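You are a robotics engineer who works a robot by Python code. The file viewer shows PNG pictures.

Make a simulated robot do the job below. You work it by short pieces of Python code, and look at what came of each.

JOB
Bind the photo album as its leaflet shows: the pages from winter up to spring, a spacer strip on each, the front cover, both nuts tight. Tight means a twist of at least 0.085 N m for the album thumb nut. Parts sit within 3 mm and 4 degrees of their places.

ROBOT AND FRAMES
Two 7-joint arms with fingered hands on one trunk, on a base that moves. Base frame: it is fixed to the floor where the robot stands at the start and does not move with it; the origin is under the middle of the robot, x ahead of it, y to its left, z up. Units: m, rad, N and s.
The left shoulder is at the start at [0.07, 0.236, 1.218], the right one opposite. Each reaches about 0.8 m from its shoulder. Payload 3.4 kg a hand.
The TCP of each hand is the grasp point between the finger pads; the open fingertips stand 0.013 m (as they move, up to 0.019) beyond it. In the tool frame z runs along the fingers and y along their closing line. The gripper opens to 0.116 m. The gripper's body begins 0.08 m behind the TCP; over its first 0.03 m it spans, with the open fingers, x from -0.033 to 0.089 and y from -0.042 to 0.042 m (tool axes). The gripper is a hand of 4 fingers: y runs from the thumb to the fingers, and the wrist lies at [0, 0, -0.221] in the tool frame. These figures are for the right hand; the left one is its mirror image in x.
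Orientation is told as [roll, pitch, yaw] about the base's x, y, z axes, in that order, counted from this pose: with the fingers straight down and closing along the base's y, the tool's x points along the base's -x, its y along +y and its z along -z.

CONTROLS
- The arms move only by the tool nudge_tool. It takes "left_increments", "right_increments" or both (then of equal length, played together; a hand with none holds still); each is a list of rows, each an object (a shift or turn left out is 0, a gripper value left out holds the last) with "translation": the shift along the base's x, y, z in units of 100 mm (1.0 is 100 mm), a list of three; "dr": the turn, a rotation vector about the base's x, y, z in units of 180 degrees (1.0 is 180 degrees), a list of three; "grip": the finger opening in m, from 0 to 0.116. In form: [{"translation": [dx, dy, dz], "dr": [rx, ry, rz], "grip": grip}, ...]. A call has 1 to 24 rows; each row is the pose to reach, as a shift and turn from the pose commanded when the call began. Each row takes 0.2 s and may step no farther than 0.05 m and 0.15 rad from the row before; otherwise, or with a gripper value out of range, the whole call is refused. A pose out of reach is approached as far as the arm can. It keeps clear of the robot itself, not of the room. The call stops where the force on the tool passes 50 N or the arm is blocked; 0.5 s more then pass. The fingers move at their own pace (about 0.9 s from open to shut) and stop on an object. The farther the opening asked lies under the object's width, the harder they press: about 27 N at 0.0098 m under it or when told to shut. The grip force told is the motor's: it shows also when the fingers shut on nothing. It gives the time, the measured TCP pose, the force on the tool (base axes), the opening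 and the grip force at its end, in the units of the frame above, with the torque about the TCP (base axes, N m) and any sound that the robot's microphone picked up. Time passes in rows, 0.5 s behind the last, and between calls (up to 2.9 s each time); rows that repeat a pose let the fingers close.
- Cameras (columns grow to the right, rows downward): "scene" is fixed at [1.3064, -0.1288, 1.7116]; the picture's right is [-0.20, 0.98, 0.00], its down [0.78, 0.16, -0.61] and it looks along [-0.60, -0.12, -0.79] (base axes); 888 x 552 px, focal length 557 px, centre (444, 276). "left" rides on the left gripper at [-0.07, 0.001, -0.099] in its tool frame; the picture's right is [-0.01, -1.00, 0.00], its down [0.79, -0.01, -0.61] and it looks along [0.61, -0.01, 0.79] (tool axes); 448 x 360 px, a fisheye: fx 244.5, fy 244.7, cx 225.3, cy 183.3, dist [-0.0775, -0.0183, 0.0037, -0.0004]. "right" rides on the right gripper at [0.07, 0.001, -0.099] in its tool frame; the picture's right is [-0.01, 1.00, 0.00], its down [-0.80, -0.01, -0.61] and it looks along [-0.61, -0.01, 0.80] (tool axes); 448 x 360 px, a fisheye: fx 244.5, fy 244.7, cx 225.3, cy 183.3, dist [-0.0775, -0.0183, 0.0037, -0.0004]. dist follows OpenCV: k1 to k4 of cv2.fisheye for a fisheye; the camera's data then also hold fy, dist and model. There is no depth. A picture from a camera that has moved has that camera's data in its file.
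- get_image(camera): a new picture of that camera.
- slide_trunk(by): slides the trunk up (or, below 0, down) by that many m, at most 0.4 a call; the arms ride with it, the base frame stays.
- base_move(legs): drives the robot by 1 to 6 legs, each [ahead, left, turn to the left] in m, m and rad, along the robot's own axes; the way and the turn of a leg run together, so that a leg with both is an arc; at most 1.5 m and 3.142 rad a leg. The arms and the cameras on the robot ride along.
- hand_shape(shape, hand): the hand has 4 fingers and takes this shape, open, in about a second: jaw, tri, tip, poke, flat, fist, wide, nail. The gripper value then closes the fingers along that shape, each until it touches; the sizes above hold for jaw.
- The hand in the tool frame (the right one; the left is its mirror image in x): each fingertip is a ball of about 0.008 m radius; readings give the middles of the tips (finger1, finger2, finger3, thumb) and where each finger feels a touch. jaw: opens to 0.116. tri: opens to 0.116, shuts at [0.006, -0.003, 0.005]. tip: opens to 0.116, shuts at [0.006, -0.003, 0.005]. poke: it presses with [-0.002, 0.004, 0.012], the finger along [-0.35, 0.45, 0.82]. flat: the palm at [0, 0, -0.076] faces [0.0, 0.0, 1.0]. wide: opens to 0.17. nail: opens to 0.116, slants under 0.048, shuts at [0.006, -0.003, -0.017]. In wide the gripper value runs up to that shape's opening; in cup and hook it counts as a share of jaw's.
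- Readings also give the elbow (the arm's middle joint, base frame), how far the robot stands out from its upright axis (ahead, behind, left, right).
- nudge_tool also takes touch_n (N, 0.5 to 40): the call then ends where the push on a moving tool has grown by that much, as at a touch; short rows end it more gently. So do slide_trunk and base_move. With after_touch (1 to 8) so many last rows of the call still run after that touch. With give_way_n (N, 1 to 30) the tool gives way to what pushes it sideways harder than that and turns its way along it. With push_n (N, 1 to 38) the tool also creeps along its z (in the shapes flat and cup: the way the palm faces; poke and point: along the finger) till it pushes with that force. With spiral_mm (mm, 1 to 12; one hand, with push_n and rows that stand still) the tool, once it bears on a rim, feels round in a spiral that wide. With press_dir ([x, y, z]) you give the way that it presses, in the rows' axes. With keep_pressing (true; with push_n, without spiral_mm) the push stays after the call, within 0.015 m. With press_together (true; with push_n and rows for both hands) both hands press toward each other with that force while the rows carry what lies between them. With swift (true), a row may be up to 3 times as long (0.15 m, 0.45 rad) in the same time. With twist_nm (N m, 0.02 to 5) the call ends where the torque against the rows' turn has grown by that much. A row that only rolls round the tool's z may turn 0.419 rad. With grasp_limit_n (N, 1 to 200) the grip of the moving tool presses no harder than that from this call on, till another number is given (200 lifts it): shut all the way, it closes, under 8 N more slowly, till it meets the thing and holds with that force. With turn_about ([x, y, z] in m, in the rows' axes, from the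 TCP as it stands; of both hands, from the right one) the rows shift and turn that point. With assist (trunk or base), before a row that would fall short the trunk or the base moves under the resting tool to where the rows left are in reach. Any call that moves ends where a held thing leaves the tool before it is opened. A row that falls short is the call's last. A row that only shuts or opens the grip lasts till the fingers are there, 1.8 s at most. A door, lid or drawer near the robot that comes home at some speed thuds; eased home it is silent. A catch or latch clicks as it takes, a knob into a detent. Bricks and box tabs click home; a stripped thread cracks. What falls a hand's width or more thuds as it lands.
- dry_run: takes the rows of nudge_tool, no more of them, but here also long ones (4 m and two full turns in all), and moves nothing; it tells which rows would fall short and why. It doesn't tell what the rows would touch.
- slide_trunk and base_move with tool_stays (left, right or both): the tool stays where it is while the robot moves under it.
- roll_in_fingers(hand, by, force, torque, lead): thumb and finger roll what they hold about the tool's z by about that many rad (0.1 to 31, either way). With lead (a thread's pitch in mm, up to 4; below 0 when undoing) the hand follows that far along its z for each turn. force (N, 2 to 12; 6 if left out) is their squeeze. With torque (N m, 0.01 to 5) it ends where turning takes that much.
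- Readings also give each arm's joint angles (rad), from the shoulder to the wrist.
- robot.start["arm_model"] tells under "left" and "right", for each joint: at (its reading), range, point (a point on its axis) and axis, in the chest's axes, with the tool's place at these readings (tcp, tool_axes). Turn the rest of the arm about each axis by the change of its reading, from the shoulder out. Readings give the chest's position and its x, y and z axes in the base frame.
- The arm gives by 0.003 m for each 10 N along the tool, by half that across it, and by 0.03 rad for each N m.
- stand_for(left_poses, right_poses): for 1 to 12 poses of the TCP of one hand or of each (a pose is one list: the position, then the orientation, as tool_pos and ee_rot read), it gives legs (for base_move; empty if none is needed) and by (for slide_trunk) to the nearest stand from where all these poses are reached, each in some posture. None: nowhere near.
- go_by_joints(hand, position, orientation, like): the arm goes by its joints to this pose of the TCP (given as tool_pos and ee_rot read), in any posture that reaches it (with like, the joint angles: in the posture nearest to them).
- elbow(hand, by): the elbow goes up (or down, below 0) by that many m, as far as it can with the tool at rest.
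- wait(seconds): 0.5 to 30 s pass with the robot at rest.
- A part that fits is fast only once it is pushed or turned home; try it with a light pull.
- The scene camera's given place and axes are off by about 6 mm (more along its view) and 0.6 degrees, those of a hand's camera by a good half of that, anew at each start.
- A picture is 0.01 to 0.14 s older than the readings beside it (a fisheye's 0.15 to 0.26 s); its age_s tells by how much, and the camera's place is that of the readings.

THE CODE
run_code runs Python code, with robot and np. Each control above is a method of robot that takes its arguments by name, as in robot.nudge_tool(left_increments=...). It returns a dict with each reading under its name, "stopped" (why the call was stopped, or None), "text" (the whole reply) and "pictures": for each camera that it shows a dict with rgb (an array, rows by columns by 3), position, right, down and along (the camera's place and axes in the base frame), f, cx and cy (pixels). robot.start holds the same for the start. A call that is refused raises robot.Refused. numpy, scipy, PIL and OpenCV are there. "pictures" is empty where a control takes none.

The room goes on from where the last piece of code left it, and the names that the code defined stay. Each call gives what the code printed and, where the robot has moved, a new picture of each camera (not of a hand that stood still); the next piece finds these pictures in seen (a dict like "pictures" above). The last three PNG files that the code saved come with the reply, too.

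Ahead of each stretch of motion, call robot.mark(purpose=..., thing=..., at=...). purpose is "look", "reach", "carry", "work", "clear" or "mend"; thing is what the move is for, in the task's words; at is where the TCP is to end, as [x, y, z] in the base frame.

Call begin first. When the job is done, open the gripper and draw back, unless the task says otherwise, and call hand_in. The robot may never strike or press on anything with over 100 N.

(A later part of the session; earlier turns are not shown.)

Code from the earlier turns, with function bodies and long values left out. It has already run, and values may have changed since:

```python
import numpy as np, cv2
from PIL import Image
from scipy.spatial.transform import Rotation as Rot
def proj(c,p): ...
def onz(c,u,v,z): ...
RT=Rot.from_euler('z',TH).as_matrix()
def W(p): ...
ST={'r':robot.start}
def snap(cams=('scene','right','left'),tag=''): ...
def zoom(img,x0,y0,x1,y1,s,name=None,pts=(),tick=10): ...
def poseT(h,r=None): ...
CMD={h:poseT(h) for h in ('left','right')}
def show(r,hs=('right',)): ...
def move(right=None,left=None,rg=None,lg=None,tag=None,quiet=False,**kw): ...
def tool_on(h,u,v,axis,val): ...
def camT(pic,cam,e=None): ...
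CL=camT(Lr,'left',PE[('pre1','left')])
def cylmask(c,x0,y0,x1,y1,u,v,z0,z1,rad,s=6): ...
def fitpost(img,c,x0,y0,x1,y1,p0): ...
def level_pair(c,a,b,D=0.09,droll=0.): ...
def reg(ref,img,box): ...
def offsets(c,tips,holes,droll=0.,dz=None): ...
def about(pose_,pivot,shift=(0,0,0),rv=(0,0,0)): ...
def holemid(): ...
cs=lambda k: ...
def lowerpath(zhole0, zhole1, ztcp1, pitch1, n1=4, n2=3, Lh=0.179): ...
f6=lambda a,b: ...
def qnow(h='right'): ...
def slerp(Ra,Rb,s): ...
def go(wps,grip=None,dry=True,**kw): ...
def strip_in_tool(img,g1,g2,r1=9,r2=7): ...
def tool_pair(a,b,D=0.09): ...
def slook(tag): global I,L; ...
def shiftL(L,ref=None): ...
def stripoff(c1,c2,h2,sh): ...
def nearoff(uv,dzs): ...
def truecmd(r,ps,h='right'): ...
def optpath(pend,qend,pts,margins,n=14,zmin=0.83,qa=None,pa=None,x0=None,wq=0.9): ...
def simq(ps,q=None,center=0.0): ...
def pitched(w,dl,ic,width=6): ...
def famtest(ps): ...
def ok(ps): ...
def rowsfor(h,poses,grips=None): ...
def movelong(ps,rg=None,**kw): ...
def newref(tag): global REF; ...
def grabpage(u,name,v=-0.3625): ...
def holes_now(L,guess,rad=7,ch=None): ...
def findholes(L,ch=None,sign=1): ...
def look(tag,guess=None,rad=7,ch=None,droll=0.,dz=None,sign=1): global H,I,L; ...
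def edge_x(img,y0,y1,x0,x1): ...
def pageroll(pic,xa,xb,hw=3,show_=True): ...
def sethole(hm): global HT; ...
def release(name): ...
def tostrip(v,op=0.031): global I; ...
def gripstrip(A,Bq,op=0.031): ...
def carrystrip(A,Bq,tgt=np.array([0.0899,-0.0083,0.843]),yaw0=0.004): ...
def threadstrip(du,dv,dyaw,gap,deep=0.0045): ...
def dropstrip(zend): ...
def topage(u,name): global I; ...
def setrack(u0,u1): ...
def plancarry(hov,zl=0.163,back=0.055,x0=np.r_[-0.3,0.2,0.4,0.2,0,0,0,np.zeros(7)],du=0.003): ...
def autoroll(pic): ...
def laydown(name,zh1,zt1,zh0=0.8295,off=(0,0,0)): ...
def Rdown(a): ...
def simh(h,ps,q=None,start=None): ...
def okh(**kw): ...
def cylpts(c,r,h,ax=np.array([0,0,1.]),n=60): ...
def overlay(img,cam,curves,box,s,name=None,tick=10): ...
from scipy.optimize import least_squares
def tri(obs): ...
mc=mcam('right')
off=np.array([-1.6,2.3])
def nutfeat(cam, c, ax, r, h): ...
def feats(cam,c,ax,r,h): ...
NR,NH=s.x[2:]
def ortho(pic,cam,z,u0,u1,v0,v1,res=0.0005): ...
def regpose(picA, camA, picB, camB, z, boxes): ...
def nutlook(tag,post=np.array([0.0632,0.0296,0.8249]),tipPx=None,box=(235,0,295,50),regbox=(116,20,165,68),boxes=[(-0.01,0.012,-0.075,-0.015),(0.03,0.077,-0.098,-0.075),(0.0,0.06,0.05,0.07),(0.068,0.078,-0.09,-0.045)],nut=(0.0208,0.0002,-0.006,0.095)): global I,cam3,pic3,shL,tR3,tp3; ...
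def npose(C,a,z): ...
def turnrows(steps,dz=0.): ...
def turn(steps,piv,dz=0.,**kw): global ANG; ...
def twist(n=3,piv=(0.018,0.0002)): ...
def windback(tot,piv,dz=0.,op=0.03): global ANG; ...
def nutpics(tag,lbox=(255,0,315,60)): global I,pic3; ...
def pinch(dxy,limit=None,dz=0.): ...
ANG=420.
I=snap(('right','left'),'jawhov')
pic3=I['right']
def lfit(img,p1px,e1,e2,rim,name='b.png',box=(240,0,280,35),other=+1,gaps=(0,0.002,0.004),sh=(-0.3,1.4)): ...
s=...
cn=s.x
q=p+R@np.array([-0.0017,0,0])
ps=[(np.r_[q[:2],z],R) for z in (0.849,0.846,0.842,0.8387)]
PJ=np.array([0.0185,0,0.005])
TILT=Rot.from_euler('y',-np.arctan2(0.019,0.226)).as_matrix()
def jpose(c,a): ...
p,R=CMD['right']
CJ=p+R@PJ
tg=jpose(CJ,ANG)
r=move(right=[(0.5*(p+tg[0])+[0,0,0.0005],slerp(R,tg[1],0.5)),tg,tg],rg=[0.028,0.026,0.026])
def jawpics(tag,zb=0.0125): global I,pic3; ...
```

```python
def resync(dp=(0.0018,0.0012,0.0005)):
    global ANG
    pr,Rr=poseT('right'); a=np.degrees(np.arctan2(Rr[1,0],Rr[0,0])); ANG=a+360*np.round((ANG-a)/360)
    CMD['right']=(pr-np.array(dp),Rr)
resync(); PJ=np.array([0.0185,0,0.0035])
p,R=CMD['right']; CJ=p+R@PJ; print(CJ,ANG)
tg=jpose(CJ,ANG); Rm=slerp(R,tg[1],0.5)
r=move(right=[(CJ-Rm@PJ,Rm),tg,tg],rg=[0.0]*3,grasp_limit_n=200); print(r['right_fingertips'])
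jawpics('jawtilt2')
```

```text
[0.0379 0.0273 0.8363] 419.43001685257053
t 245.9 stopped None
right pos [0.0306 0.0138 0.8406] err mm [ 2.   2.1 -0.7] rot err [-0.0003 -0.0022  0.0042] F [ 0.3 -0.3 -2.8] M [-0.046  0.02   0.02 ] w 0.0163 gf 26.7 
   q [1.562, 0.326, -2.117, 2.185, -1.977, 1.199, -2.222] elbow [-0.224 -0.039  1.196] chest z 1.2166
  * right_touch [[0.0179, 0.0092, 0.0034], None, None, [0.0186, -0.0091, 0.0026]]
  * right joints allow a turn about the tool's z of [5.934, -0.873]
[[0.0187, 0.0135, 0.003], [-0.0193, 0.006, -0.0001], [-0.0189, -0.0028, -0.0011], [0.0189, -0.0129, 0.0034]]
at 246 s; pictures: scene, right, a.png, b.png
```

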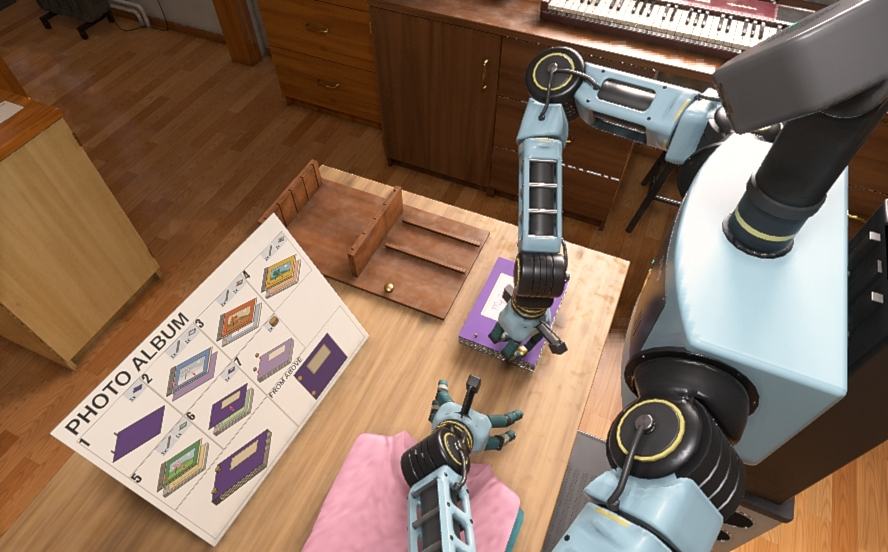

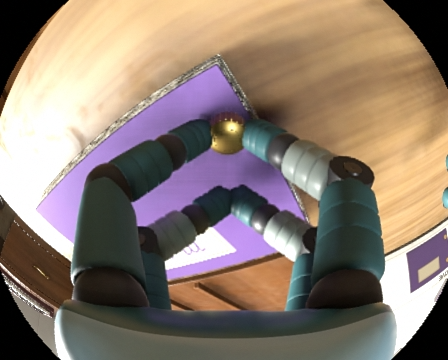

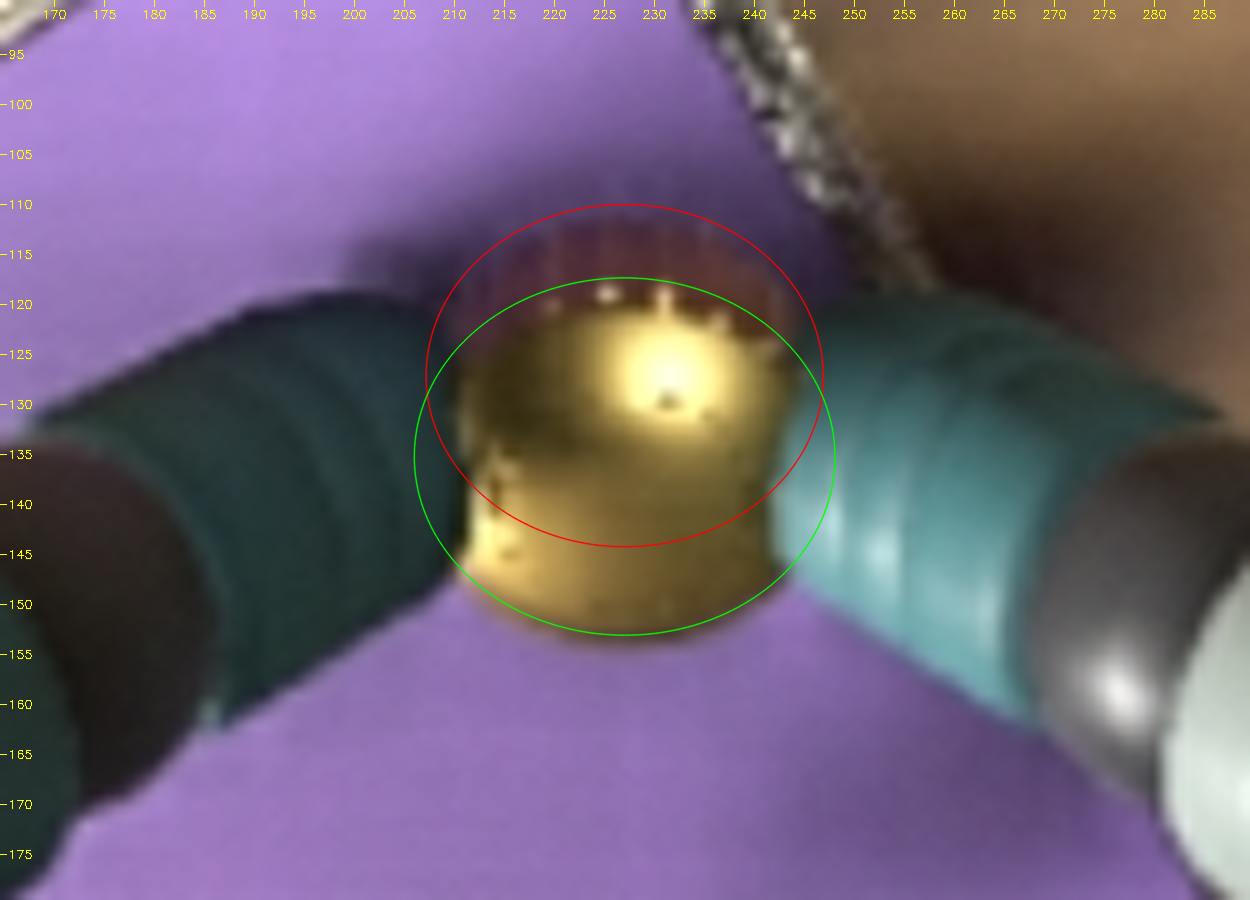

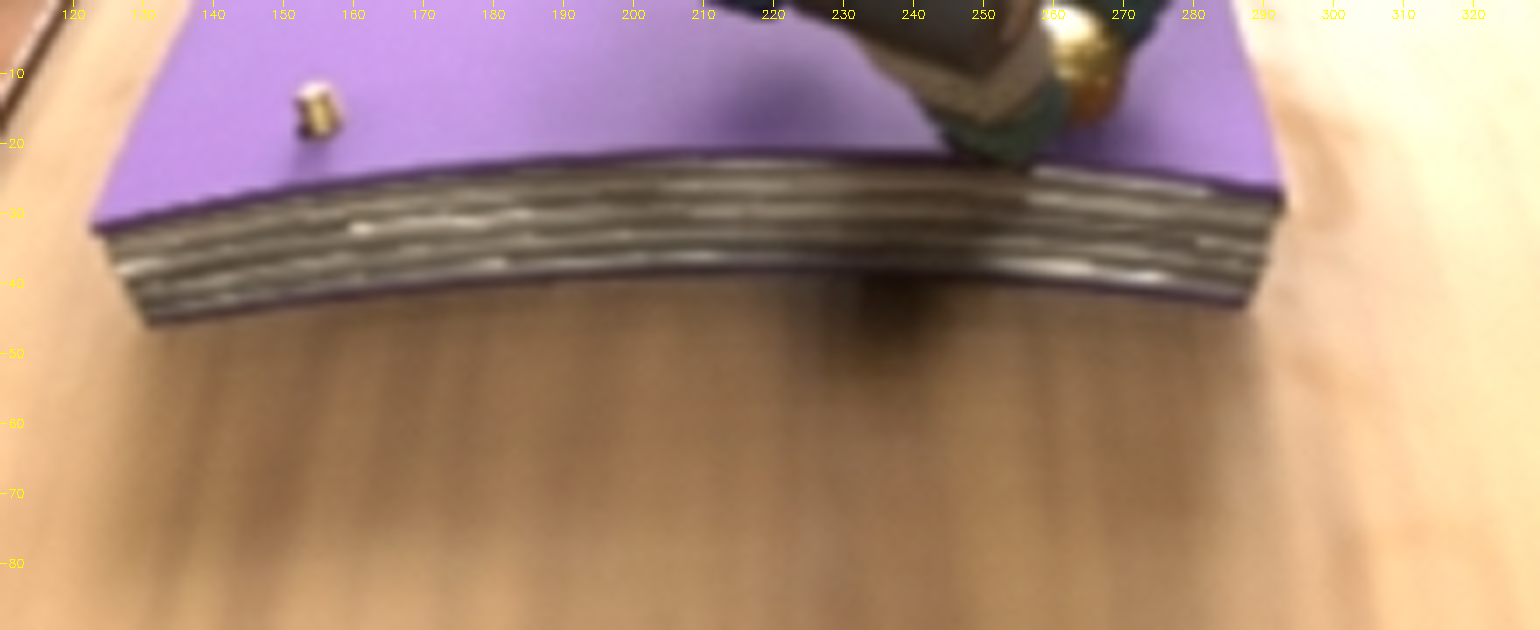

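```python
C2=CJ+[0.043,0.008,-0.0008]
robot.mark(purpose='mend',thing='photo album',at=W(jpose(C2,ANG)[0]).tolist())
ps=[jpose(CJ+(C2-CJ)*f,ANG) for f in (0.1,0.3,0.55,0.78,0.93,1.0)]
r=move(right=ps); CJ=C2; print(r['right_fingertips'])
jawpics('pulled')
```

```text
t 247.7 stopped None
right pos [0.0738 0.0232 0.8392] err mm [ 2.2  3.5 -1.3] rot err [-0.0003 -0.0022  0.0042] F [-0.8 -0.5 -0.3] M [-0.039 -0.009 -0.03 ] w 0.0143 gf 27.2 
   q [1.517, 0.175, -2.061, 2.082, -1.937, 1.236, -2.176] elbow [-0.182 -0.044  1.189] chest z 1.2166
  * right_touch [[0.0196, 0.0081, 0.0023], None, None, [0.0189, -0.0092, 0.0029]]
  * right joints allow a turn about the tool's z of [5.934, -0.873]
[[0.0186, 0.0098, 0.003], [-0.0193, 0.0043, 0.0], [-0.0188, -0.0021, -0.0021], [0.0186, -0.0109, 0.0015]]
at 248 s; pictures: scene, right, a.png, b.png
```

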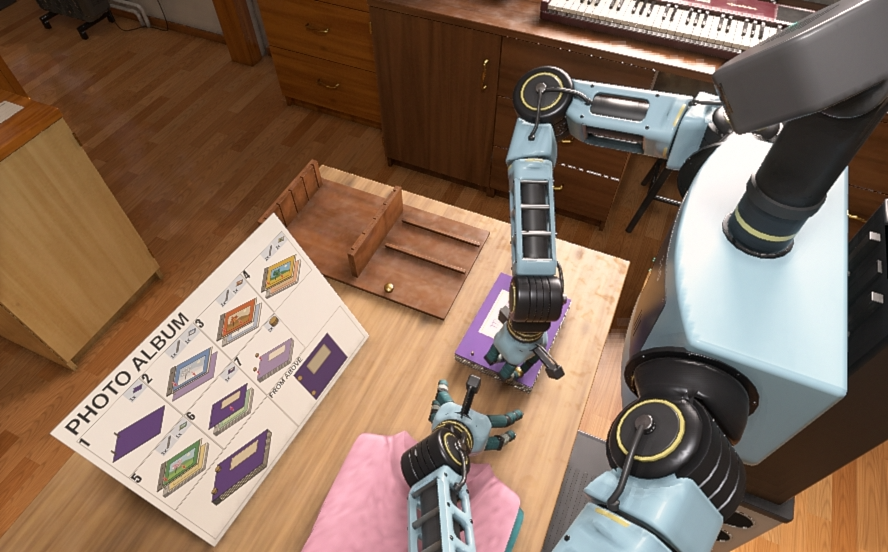

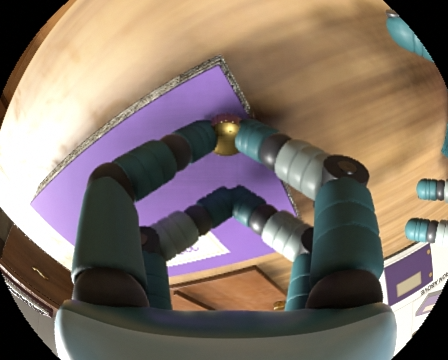

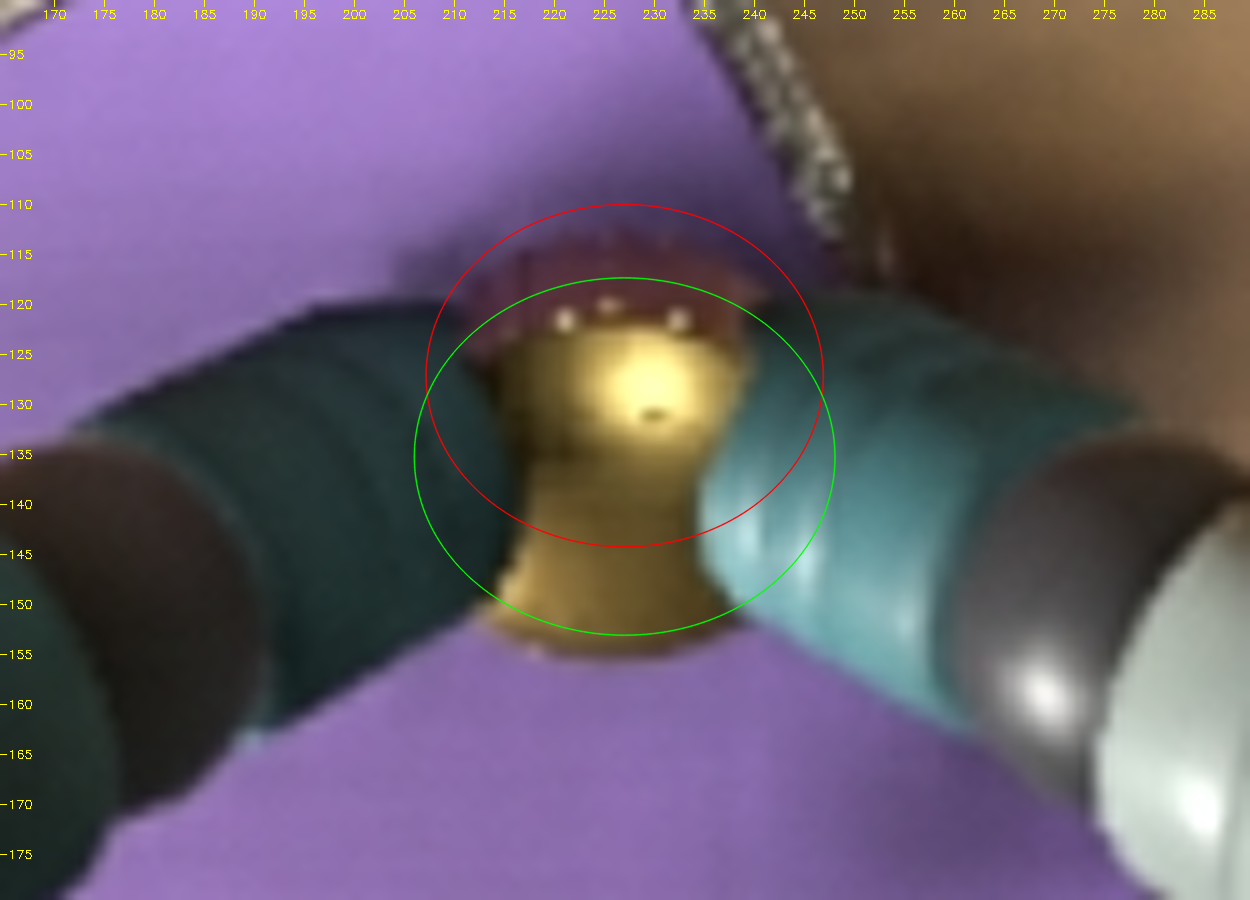

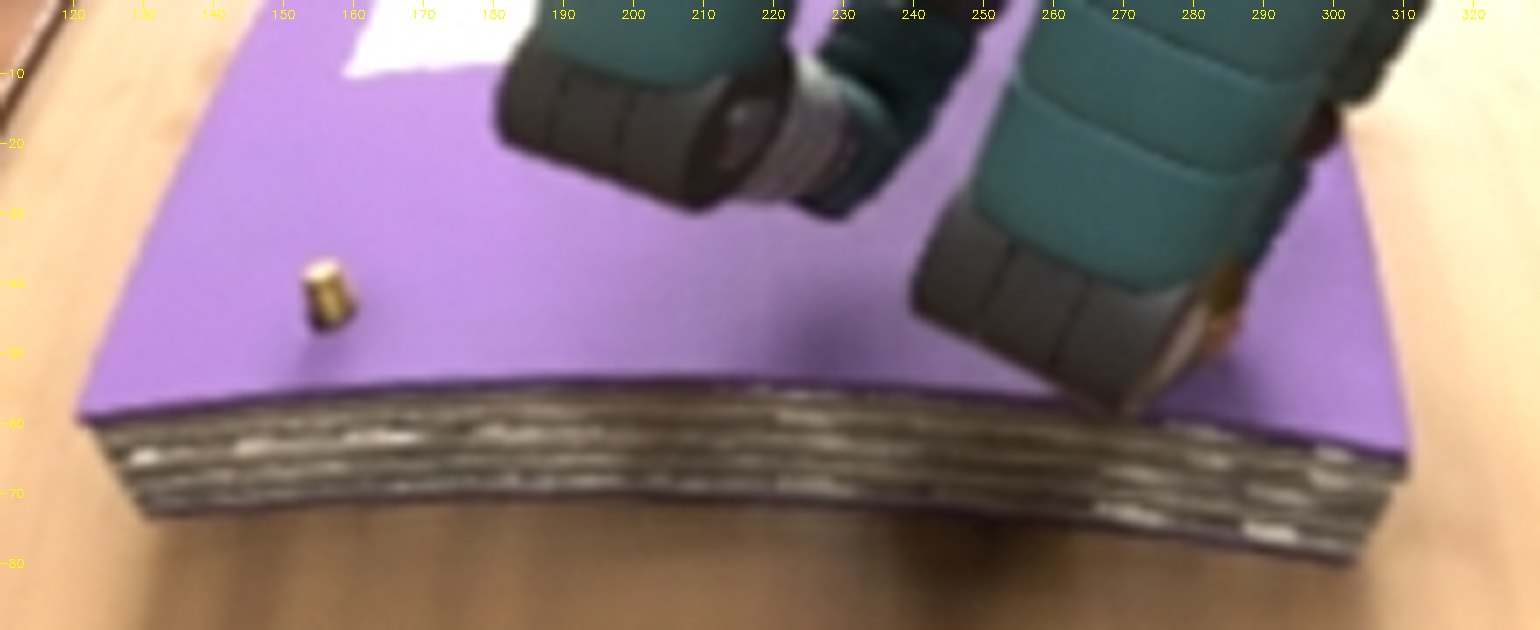

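```python
def jturn(steps,dz=0.,**kw):
    global ANG,CJ
    th=np.cumsum(steps); ps=[jpose(CJ+[0,0,dz*t/th[-1]],ANG-t) for t in th]
    t=okh(right=ps)
    if t!='ok': print(t); return None
    r=move(right=ps,quiet=True,**kw); done=th[-1]
    if r['stopped']:
        Rm=poseT('right',r)[1]@TILT.T; am=np.degrees(np.arctan2(Rm[1,0],Rm[0,0])); cands=[ANG-(am+360*k) for k in range(-1,3)]
        done=min(cands,key=lambda d:max(-d,d-th[-1],0))
    ANG-=done; CJ=CJ+[0,0,dz*done/th[-1]]; CMD['right']=jpose(CJ,ANG); show(r); print('turned',round(done,1),'ANG',round(ANG,1),r['right_fingertips']); return r
robot.mark(purpose='work',thing='thumb nut',at=W(jpose(CJ,ANG-190)[0]).tolist())
Lturn=I['left']
r=jturn([4]+[8.4]*22+[4],dz=-0.0007,twist_nm=0.08)
jawpics('jturn1')
```

```text
t 253.0 stopped None
right pos [0.0958 0.0495 0.8392] err mm [ 2.4  1.  -0.6] rot err [0.0042 0.0029 0.0042] F [-0.1 -0.5  1.1] M [-0.014  0.11   0.08 ] w 0.0142 gf 26.8 
   q [1.042, 0.325, -1.698, 2.075, -2.1, 1.497, 0.963] elbow [-0.222 -0.003  1.077] chest z 1.2166
  * right_touch [[0.0201, 0.0085, 0.0036], None, None, [0.0182, -0.0088, 0.0026]]
  * right joints allow a turn about the tool's z of [2.618, -4.189]
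turned 192.8 ANG 226.6 [[0.0186, 0.0098, 0.003], [-0.0193, 0.0043, 0.0], [-0.0188, -0.0021, -0.0021], [0.0176, -0.0107, 0.0024]]
at 253 s; pictures: scene, right, a.png, b.png
```

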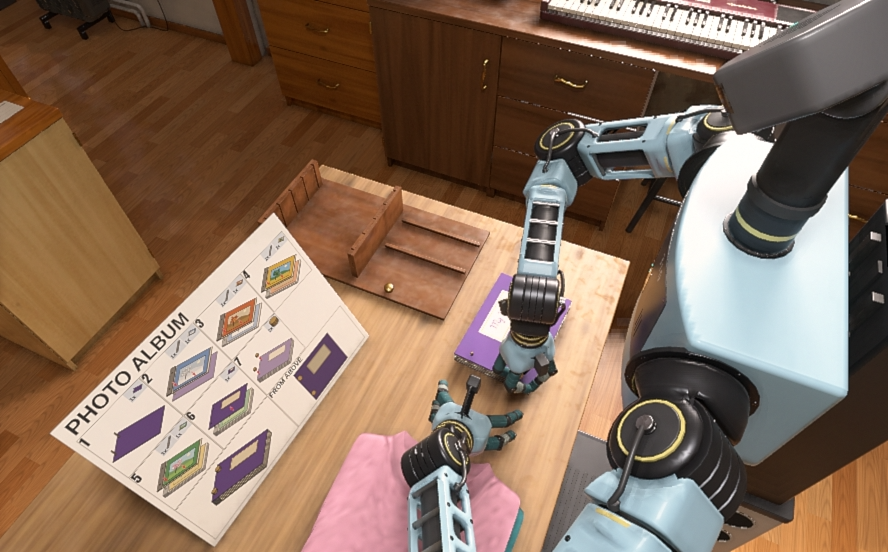

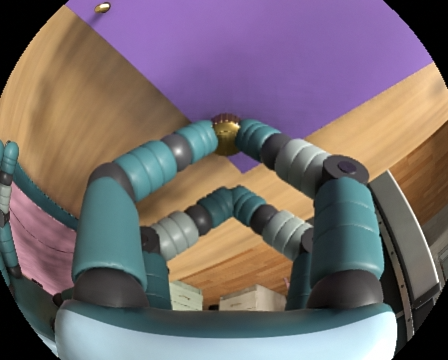

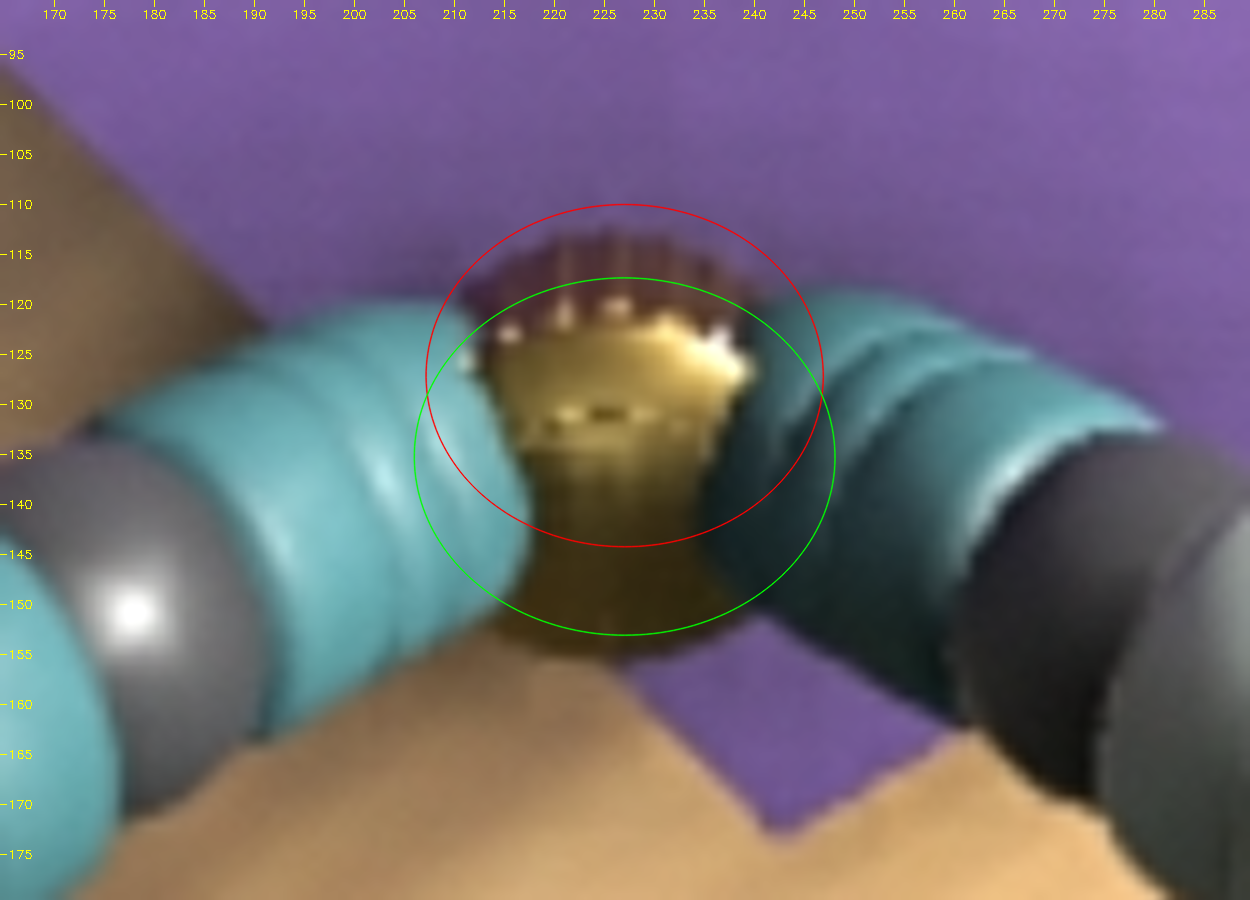

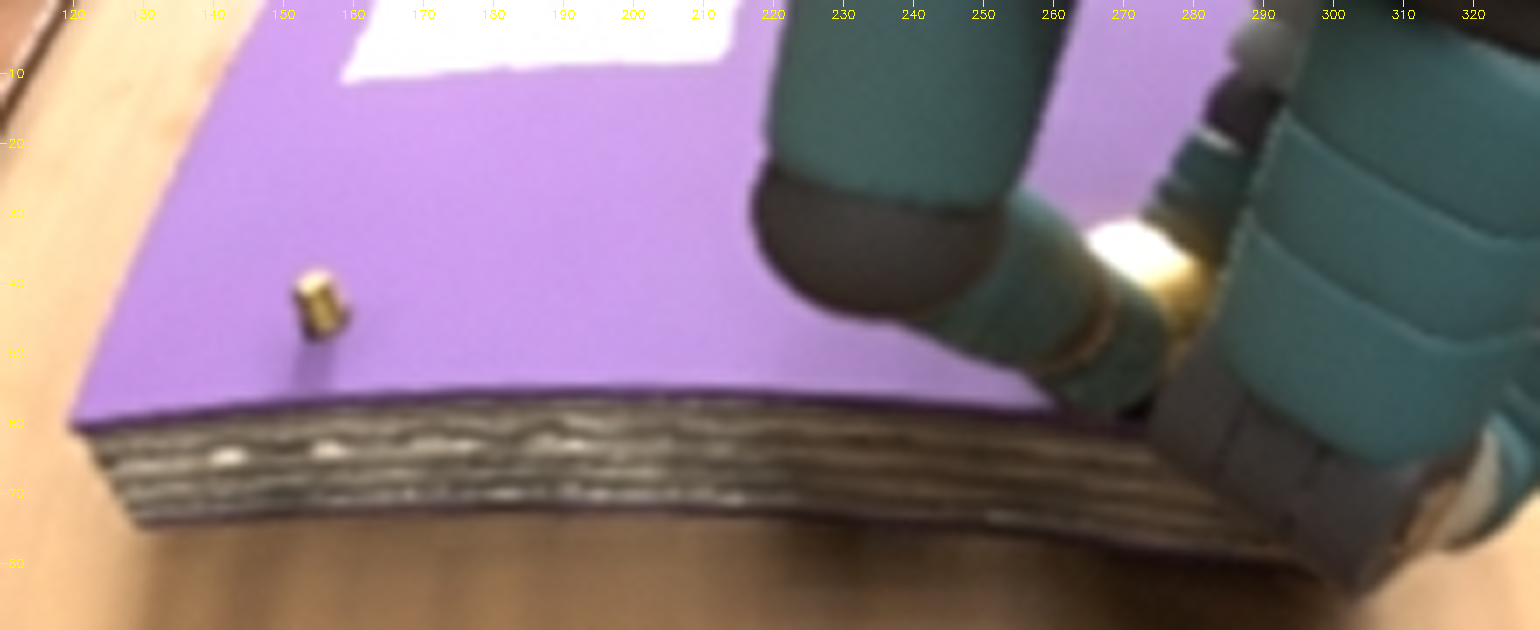

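```python
def twist(n=1):
    F=[];M=[]
    for _ in range(n):
        r=robot.wait(seconds=0.5); ST['r']=r; F.append(np.array(r['right_mean force'])@RT); M.append(np.array(r['right_wrist_torque'])@RT)
    F=np.mean(F,0); v=CMD['right'][1]@PJ; Mn=np.array(M)-np.cross(v,F)
    print('F',F.round(2),'Mz tcp',np.array(M)[:,2].round(3),'M at nut',Mn.mean(0).round(3),'gf',r['right_gripper_force'],'touch',r.get('right_touch')); return Mn.mean(0)[2]
twist(3)
```

```text
F [ 0.22 -0.06  1.33] Mz tcp [0.04 0.05 0.05] M at nut [-0.018  0.069  0.043] gf 27.0 touch [[0.0198, 0.0073, 0.0044], None, None, [0.0193, -0.0098, 0.002]]
at 254 s; pictures: scene
```

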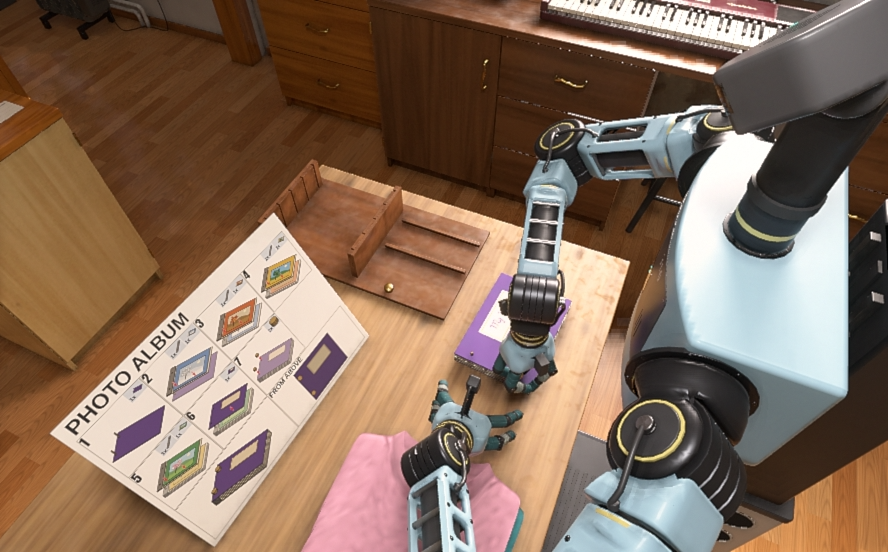

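```python
r=jturn([4]+[8.4]*13+[4],dz=0.0,twist_nm=0.07)
jawpics('jturn2'); twist(1)
```

```text
t 258.0 stopped None
right pos [0.0878 0.0188 0.8402] err mm [0.9 0.6 0.4] rot err [0.0002 0.0022 0.0042] F [0.7 0.3 0. ] M [-0.004  0.02   0.07 ] w 0.0135 gf 27.1 
   q [0.661, 0.316, -1.398, 2.079, -2.492, 1.791, 2.779] elbow [-0.219  0.057  1.01 ] chest z 1.2166
  * right_touch [[0.0187, 0.0082, 0.004], None, None, [0.02, -0.0099, 0.0042]]
  * right joints allow a turn about the tool's z of [0.524, -6.283]
turned 117.2 ANG 109.4 [[0.0186, 0.0098, 0.003], [-0.0193, 0.0043, 0.0], [-0.0188, -0.0021, -0.0021], [0.0192, -0.0111, 0.0021]]
F [-0.14 -0.12 -0.25] Mz tcp [0.02] M at nut [0.011 0.064 0.017] gf 26.6 touch [[0.019, 0.0086, 0.0037], None, None, [0.0206, -0.0104, 0.0042]]
at 258 s; pictures: scene, right, a.png, b.png
```

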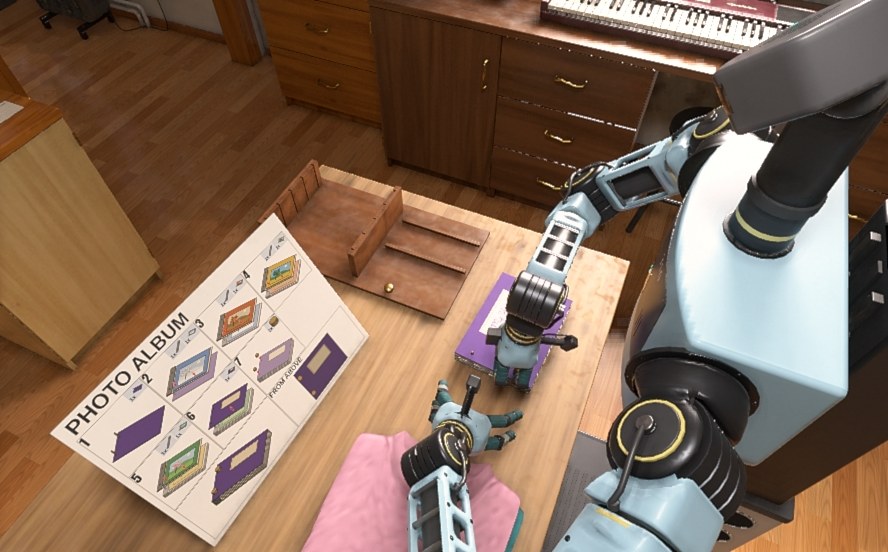

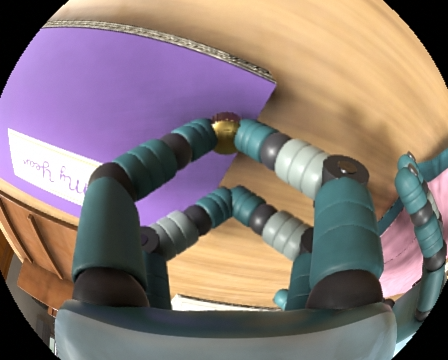

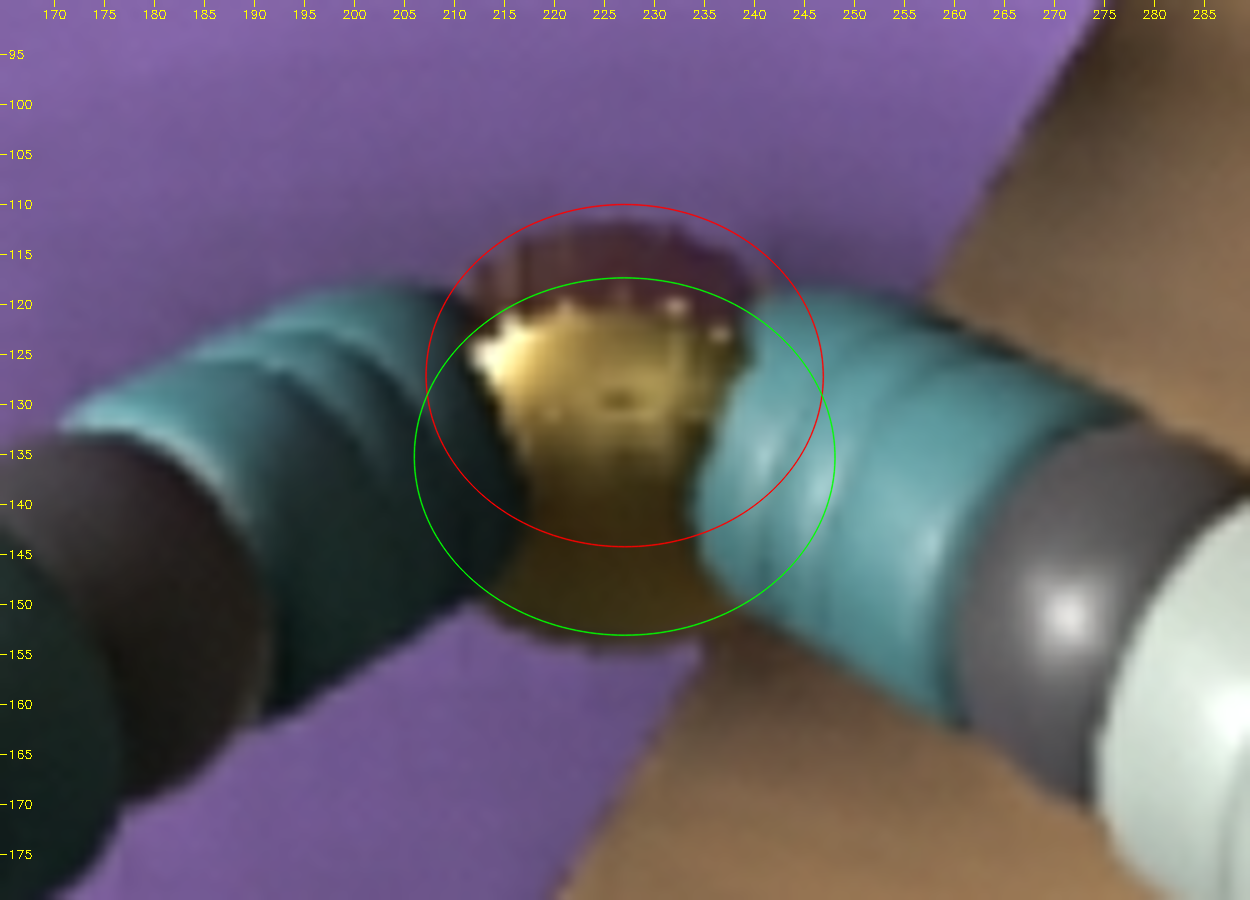

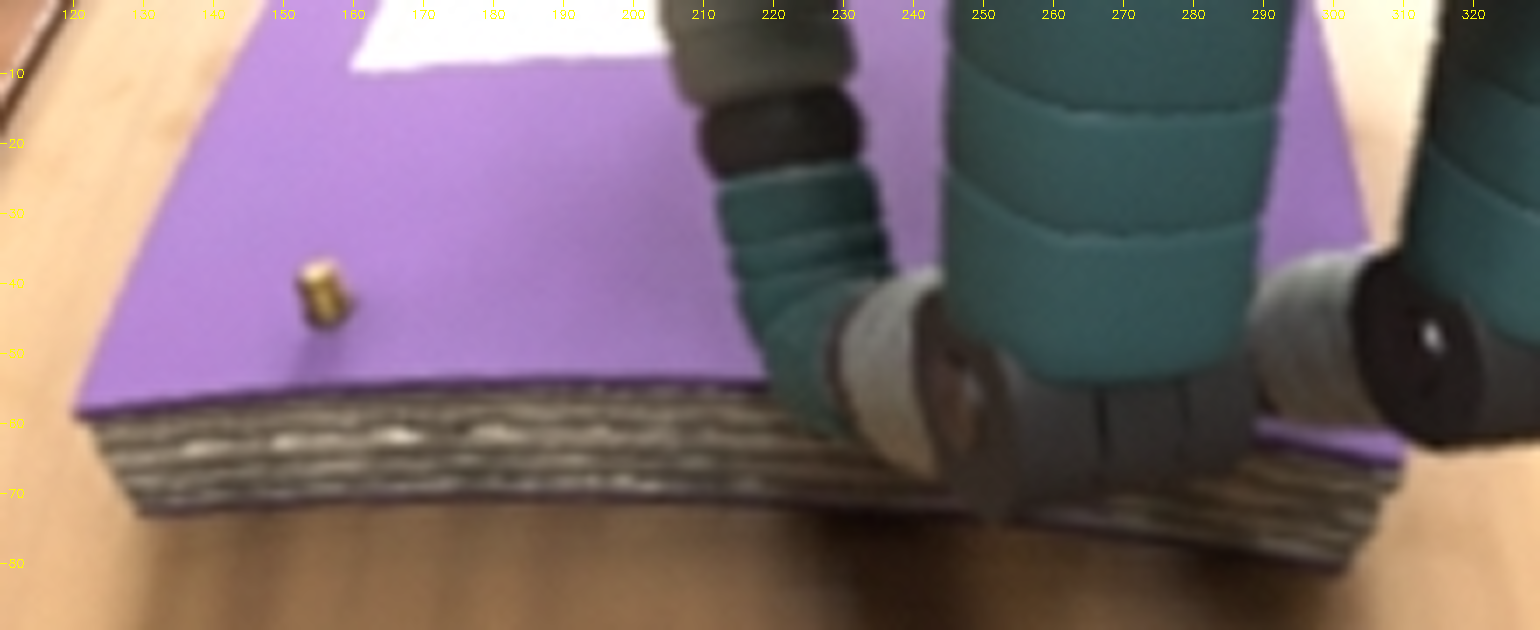

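```python
def jopen(rise=0.0035,op=0.032):
    global CJ
    ps=[jpose(CJ+[0,0,z],ANG) for z in (0.0002,0.0004,rise*0.5,rise)]
    r=move(right=ps,rg=[op]*4); CJ=CJ+[0,0,rise]; print(r['right_fingertips']); return r
def jback(to,op=0.028):
    global ANG
    tot=to-ANG; n=int(np.ceil((tot-44)/24.)); st=np.r_[8,16,[(tot-44)/n]*n,14,6]
    ps=[jpose(CJ,ANG+t) for t in np.cumsum(st)]; t=okh(right=ps)
    if t!='ok': print(t); return None
    r=move(right=ps,rg=[None]*(len(ps)-4)+[op]*4,swift=True); ANG=to; print(r['right_fingertips']); return r
r=jopen()
f=np.array(r['right_fingertips'])
if f[0,1]>0.019 and f[3,1]<-0.019 and not r.get('right_touch'):
    r=jback(415.)
jawpics('jback1')
```

```text
t 260.6 stopped None
right pos [0.0888 0.0218 0.8435] err mm [1.9 3.6 0.2] rot err [-0.0017  0.0015  0.0042] F [ 0.8 -0.1  0. ] M [0.02  0.004 0.   ] w 0.033 gf 0.0 
   q [0.663, 0.314, -1.395, 2.087, -2.491, 1.801, 2.784] elbow [-0.217  0.056  1.01 ] chest z 1.2157
  * right joints allow a turn about the tool's z of [0.524, -6.283]
[[0.0185, 0.0239, 0.0053], [-0.019, 0.024, 0.0041], [-0.019, -0.023, 0.0038], [0.0182, -0.0246, 0.0052]]
t 264.1 stopped None
right pos [0.0718 0.0226 0.8429] err mm [ 1.3  2.2 -0.4] rot err [-0.0017  0.0012 -0.0007] F [-0.1  0.2  0.3] M [ 0.034 -0.013  0.03 ] w 0.0269 gf 0.2 
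   q [1.504, 0.185, -2.04, 2.086, -1.932, 1.265, -2.108] elbow [-0.183 -0.046  1.184] chest z 1.2158
  * right joints allow a turn about the tool's z of [5.76, -0.873]
[[0.0188, 0.0219, 0.0046], [-0.0192, 0.0223, 0.0054], [-0.0191, -0.0219, 0.0047], [0.0184, -0.0222, 0.0047]]
at 264 s; pictures: scene, right, a.png, b.png
```

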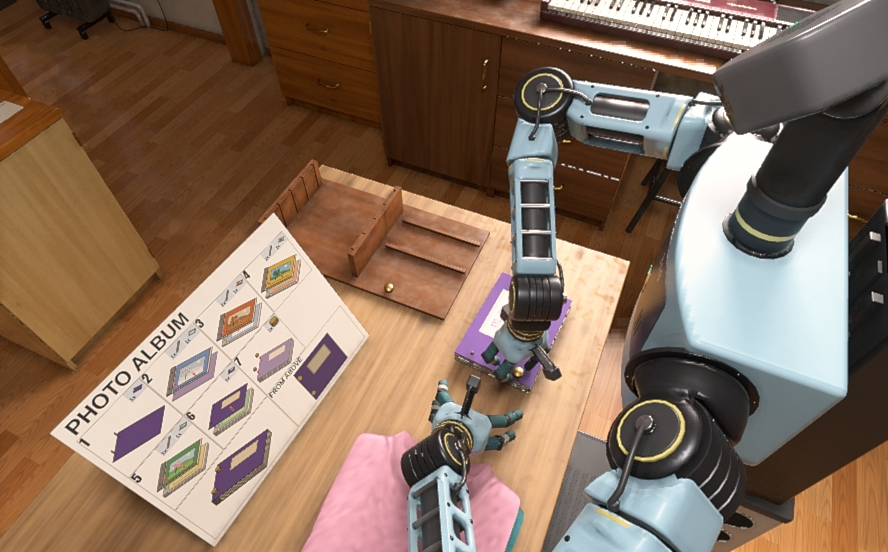

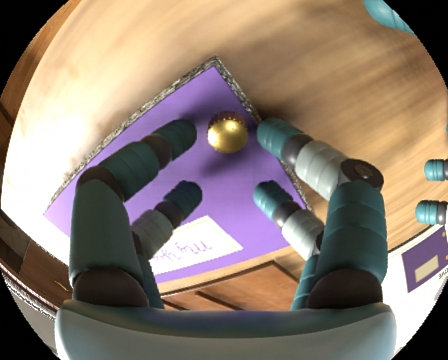

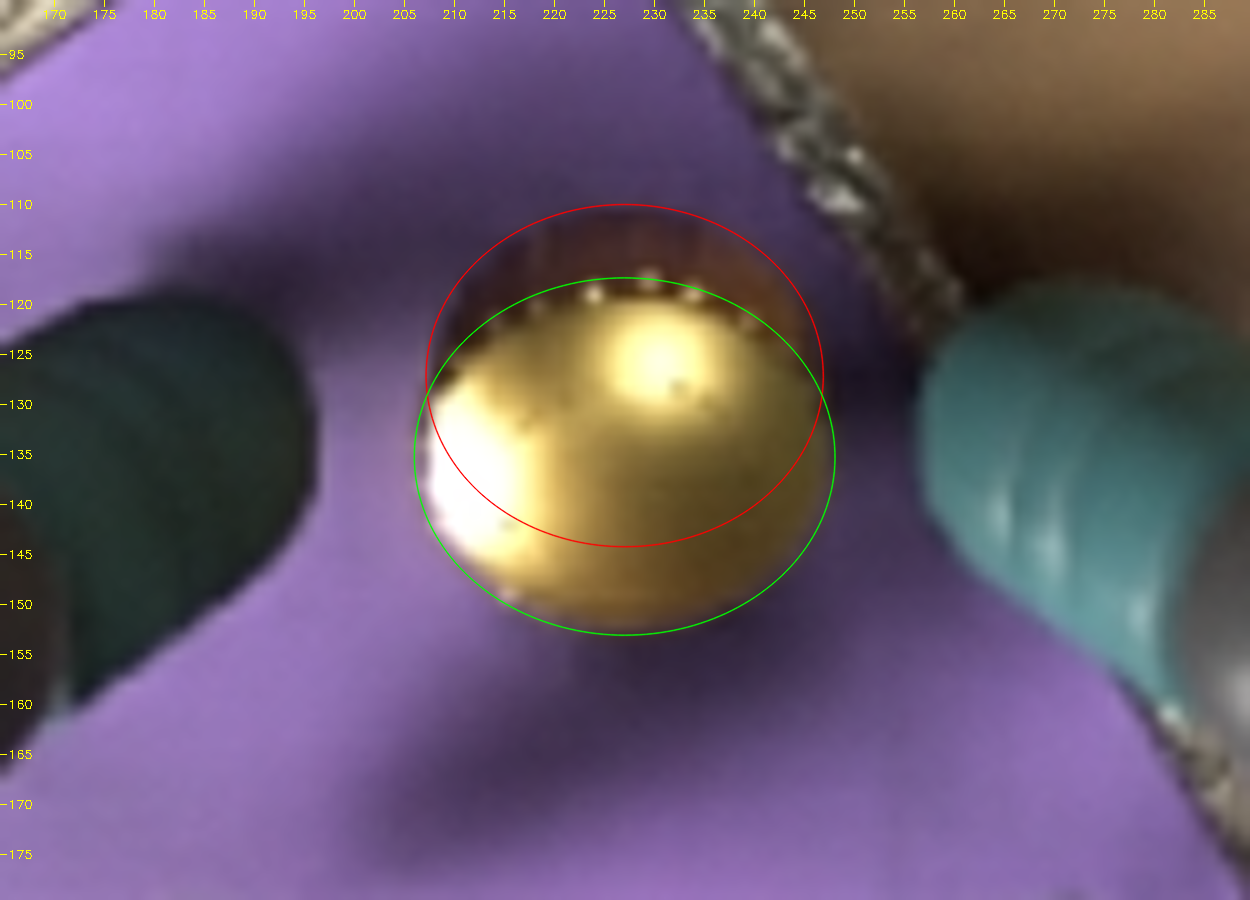

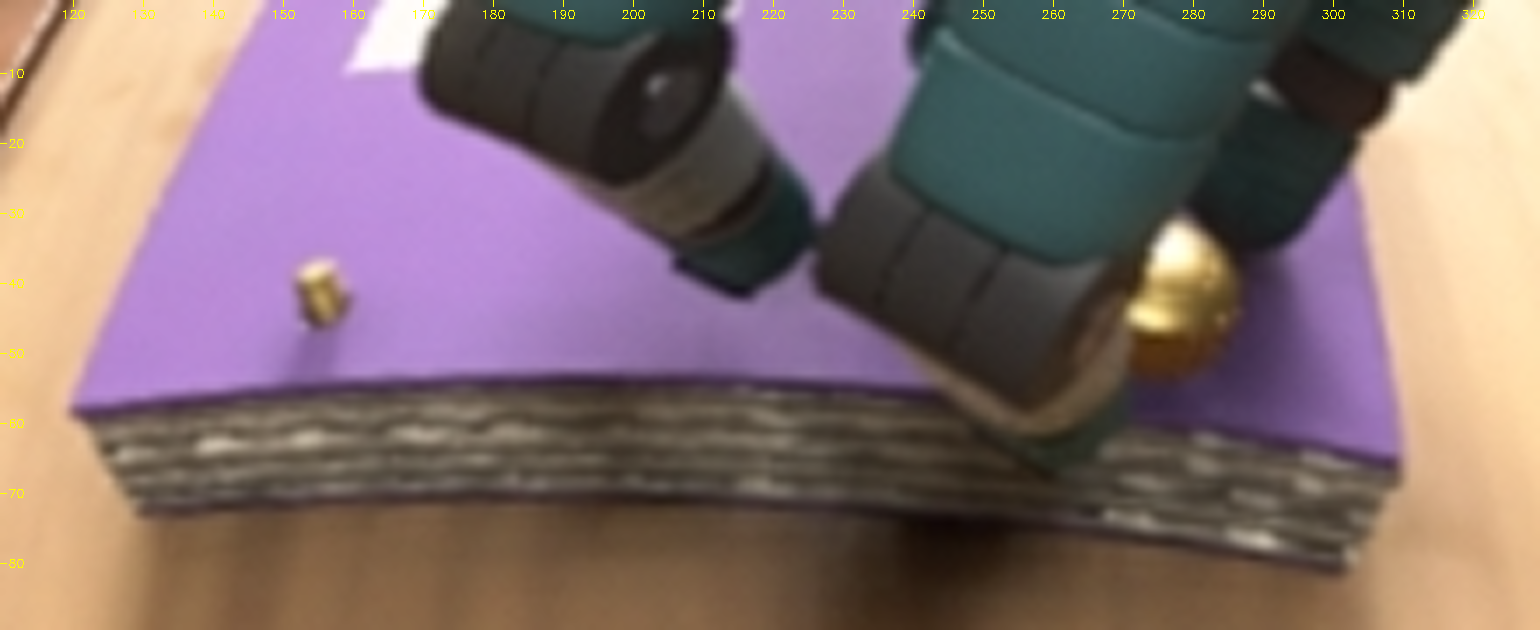

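```python
lfit(I['left']['rgb'],(155.9,43.4),(119.8,58.3),(309.6,65.4),0,box=(255,25,295,65))
s=least_squares(lambda x:feats(mc,np.array(x),TILT.T@np.array([0,0,-1.]),NR,NH)-[110.3,117.7,152.3,206.8,247.8],[0.02,0,0.02],x_scale=1e-3); print(s.x.round(4),s.fun.round(1))
zoom(I['left']['rgb'],140,28,170,58,22,'c.png',tick=2)
```

```text
post base [ 0.0743 -0.0521  0.825 ] other [0.0804 0.0377 0.825 ] edge len 0.1482 to edge 0.0126
0 56.0; 0.002 54.5; 0.004 53.0; [0.0179 0.0002 0.0138] [ 0.1 -0.1  0.1  0.  -0. ]
at 264 s; pictures: b.png, c.png
```

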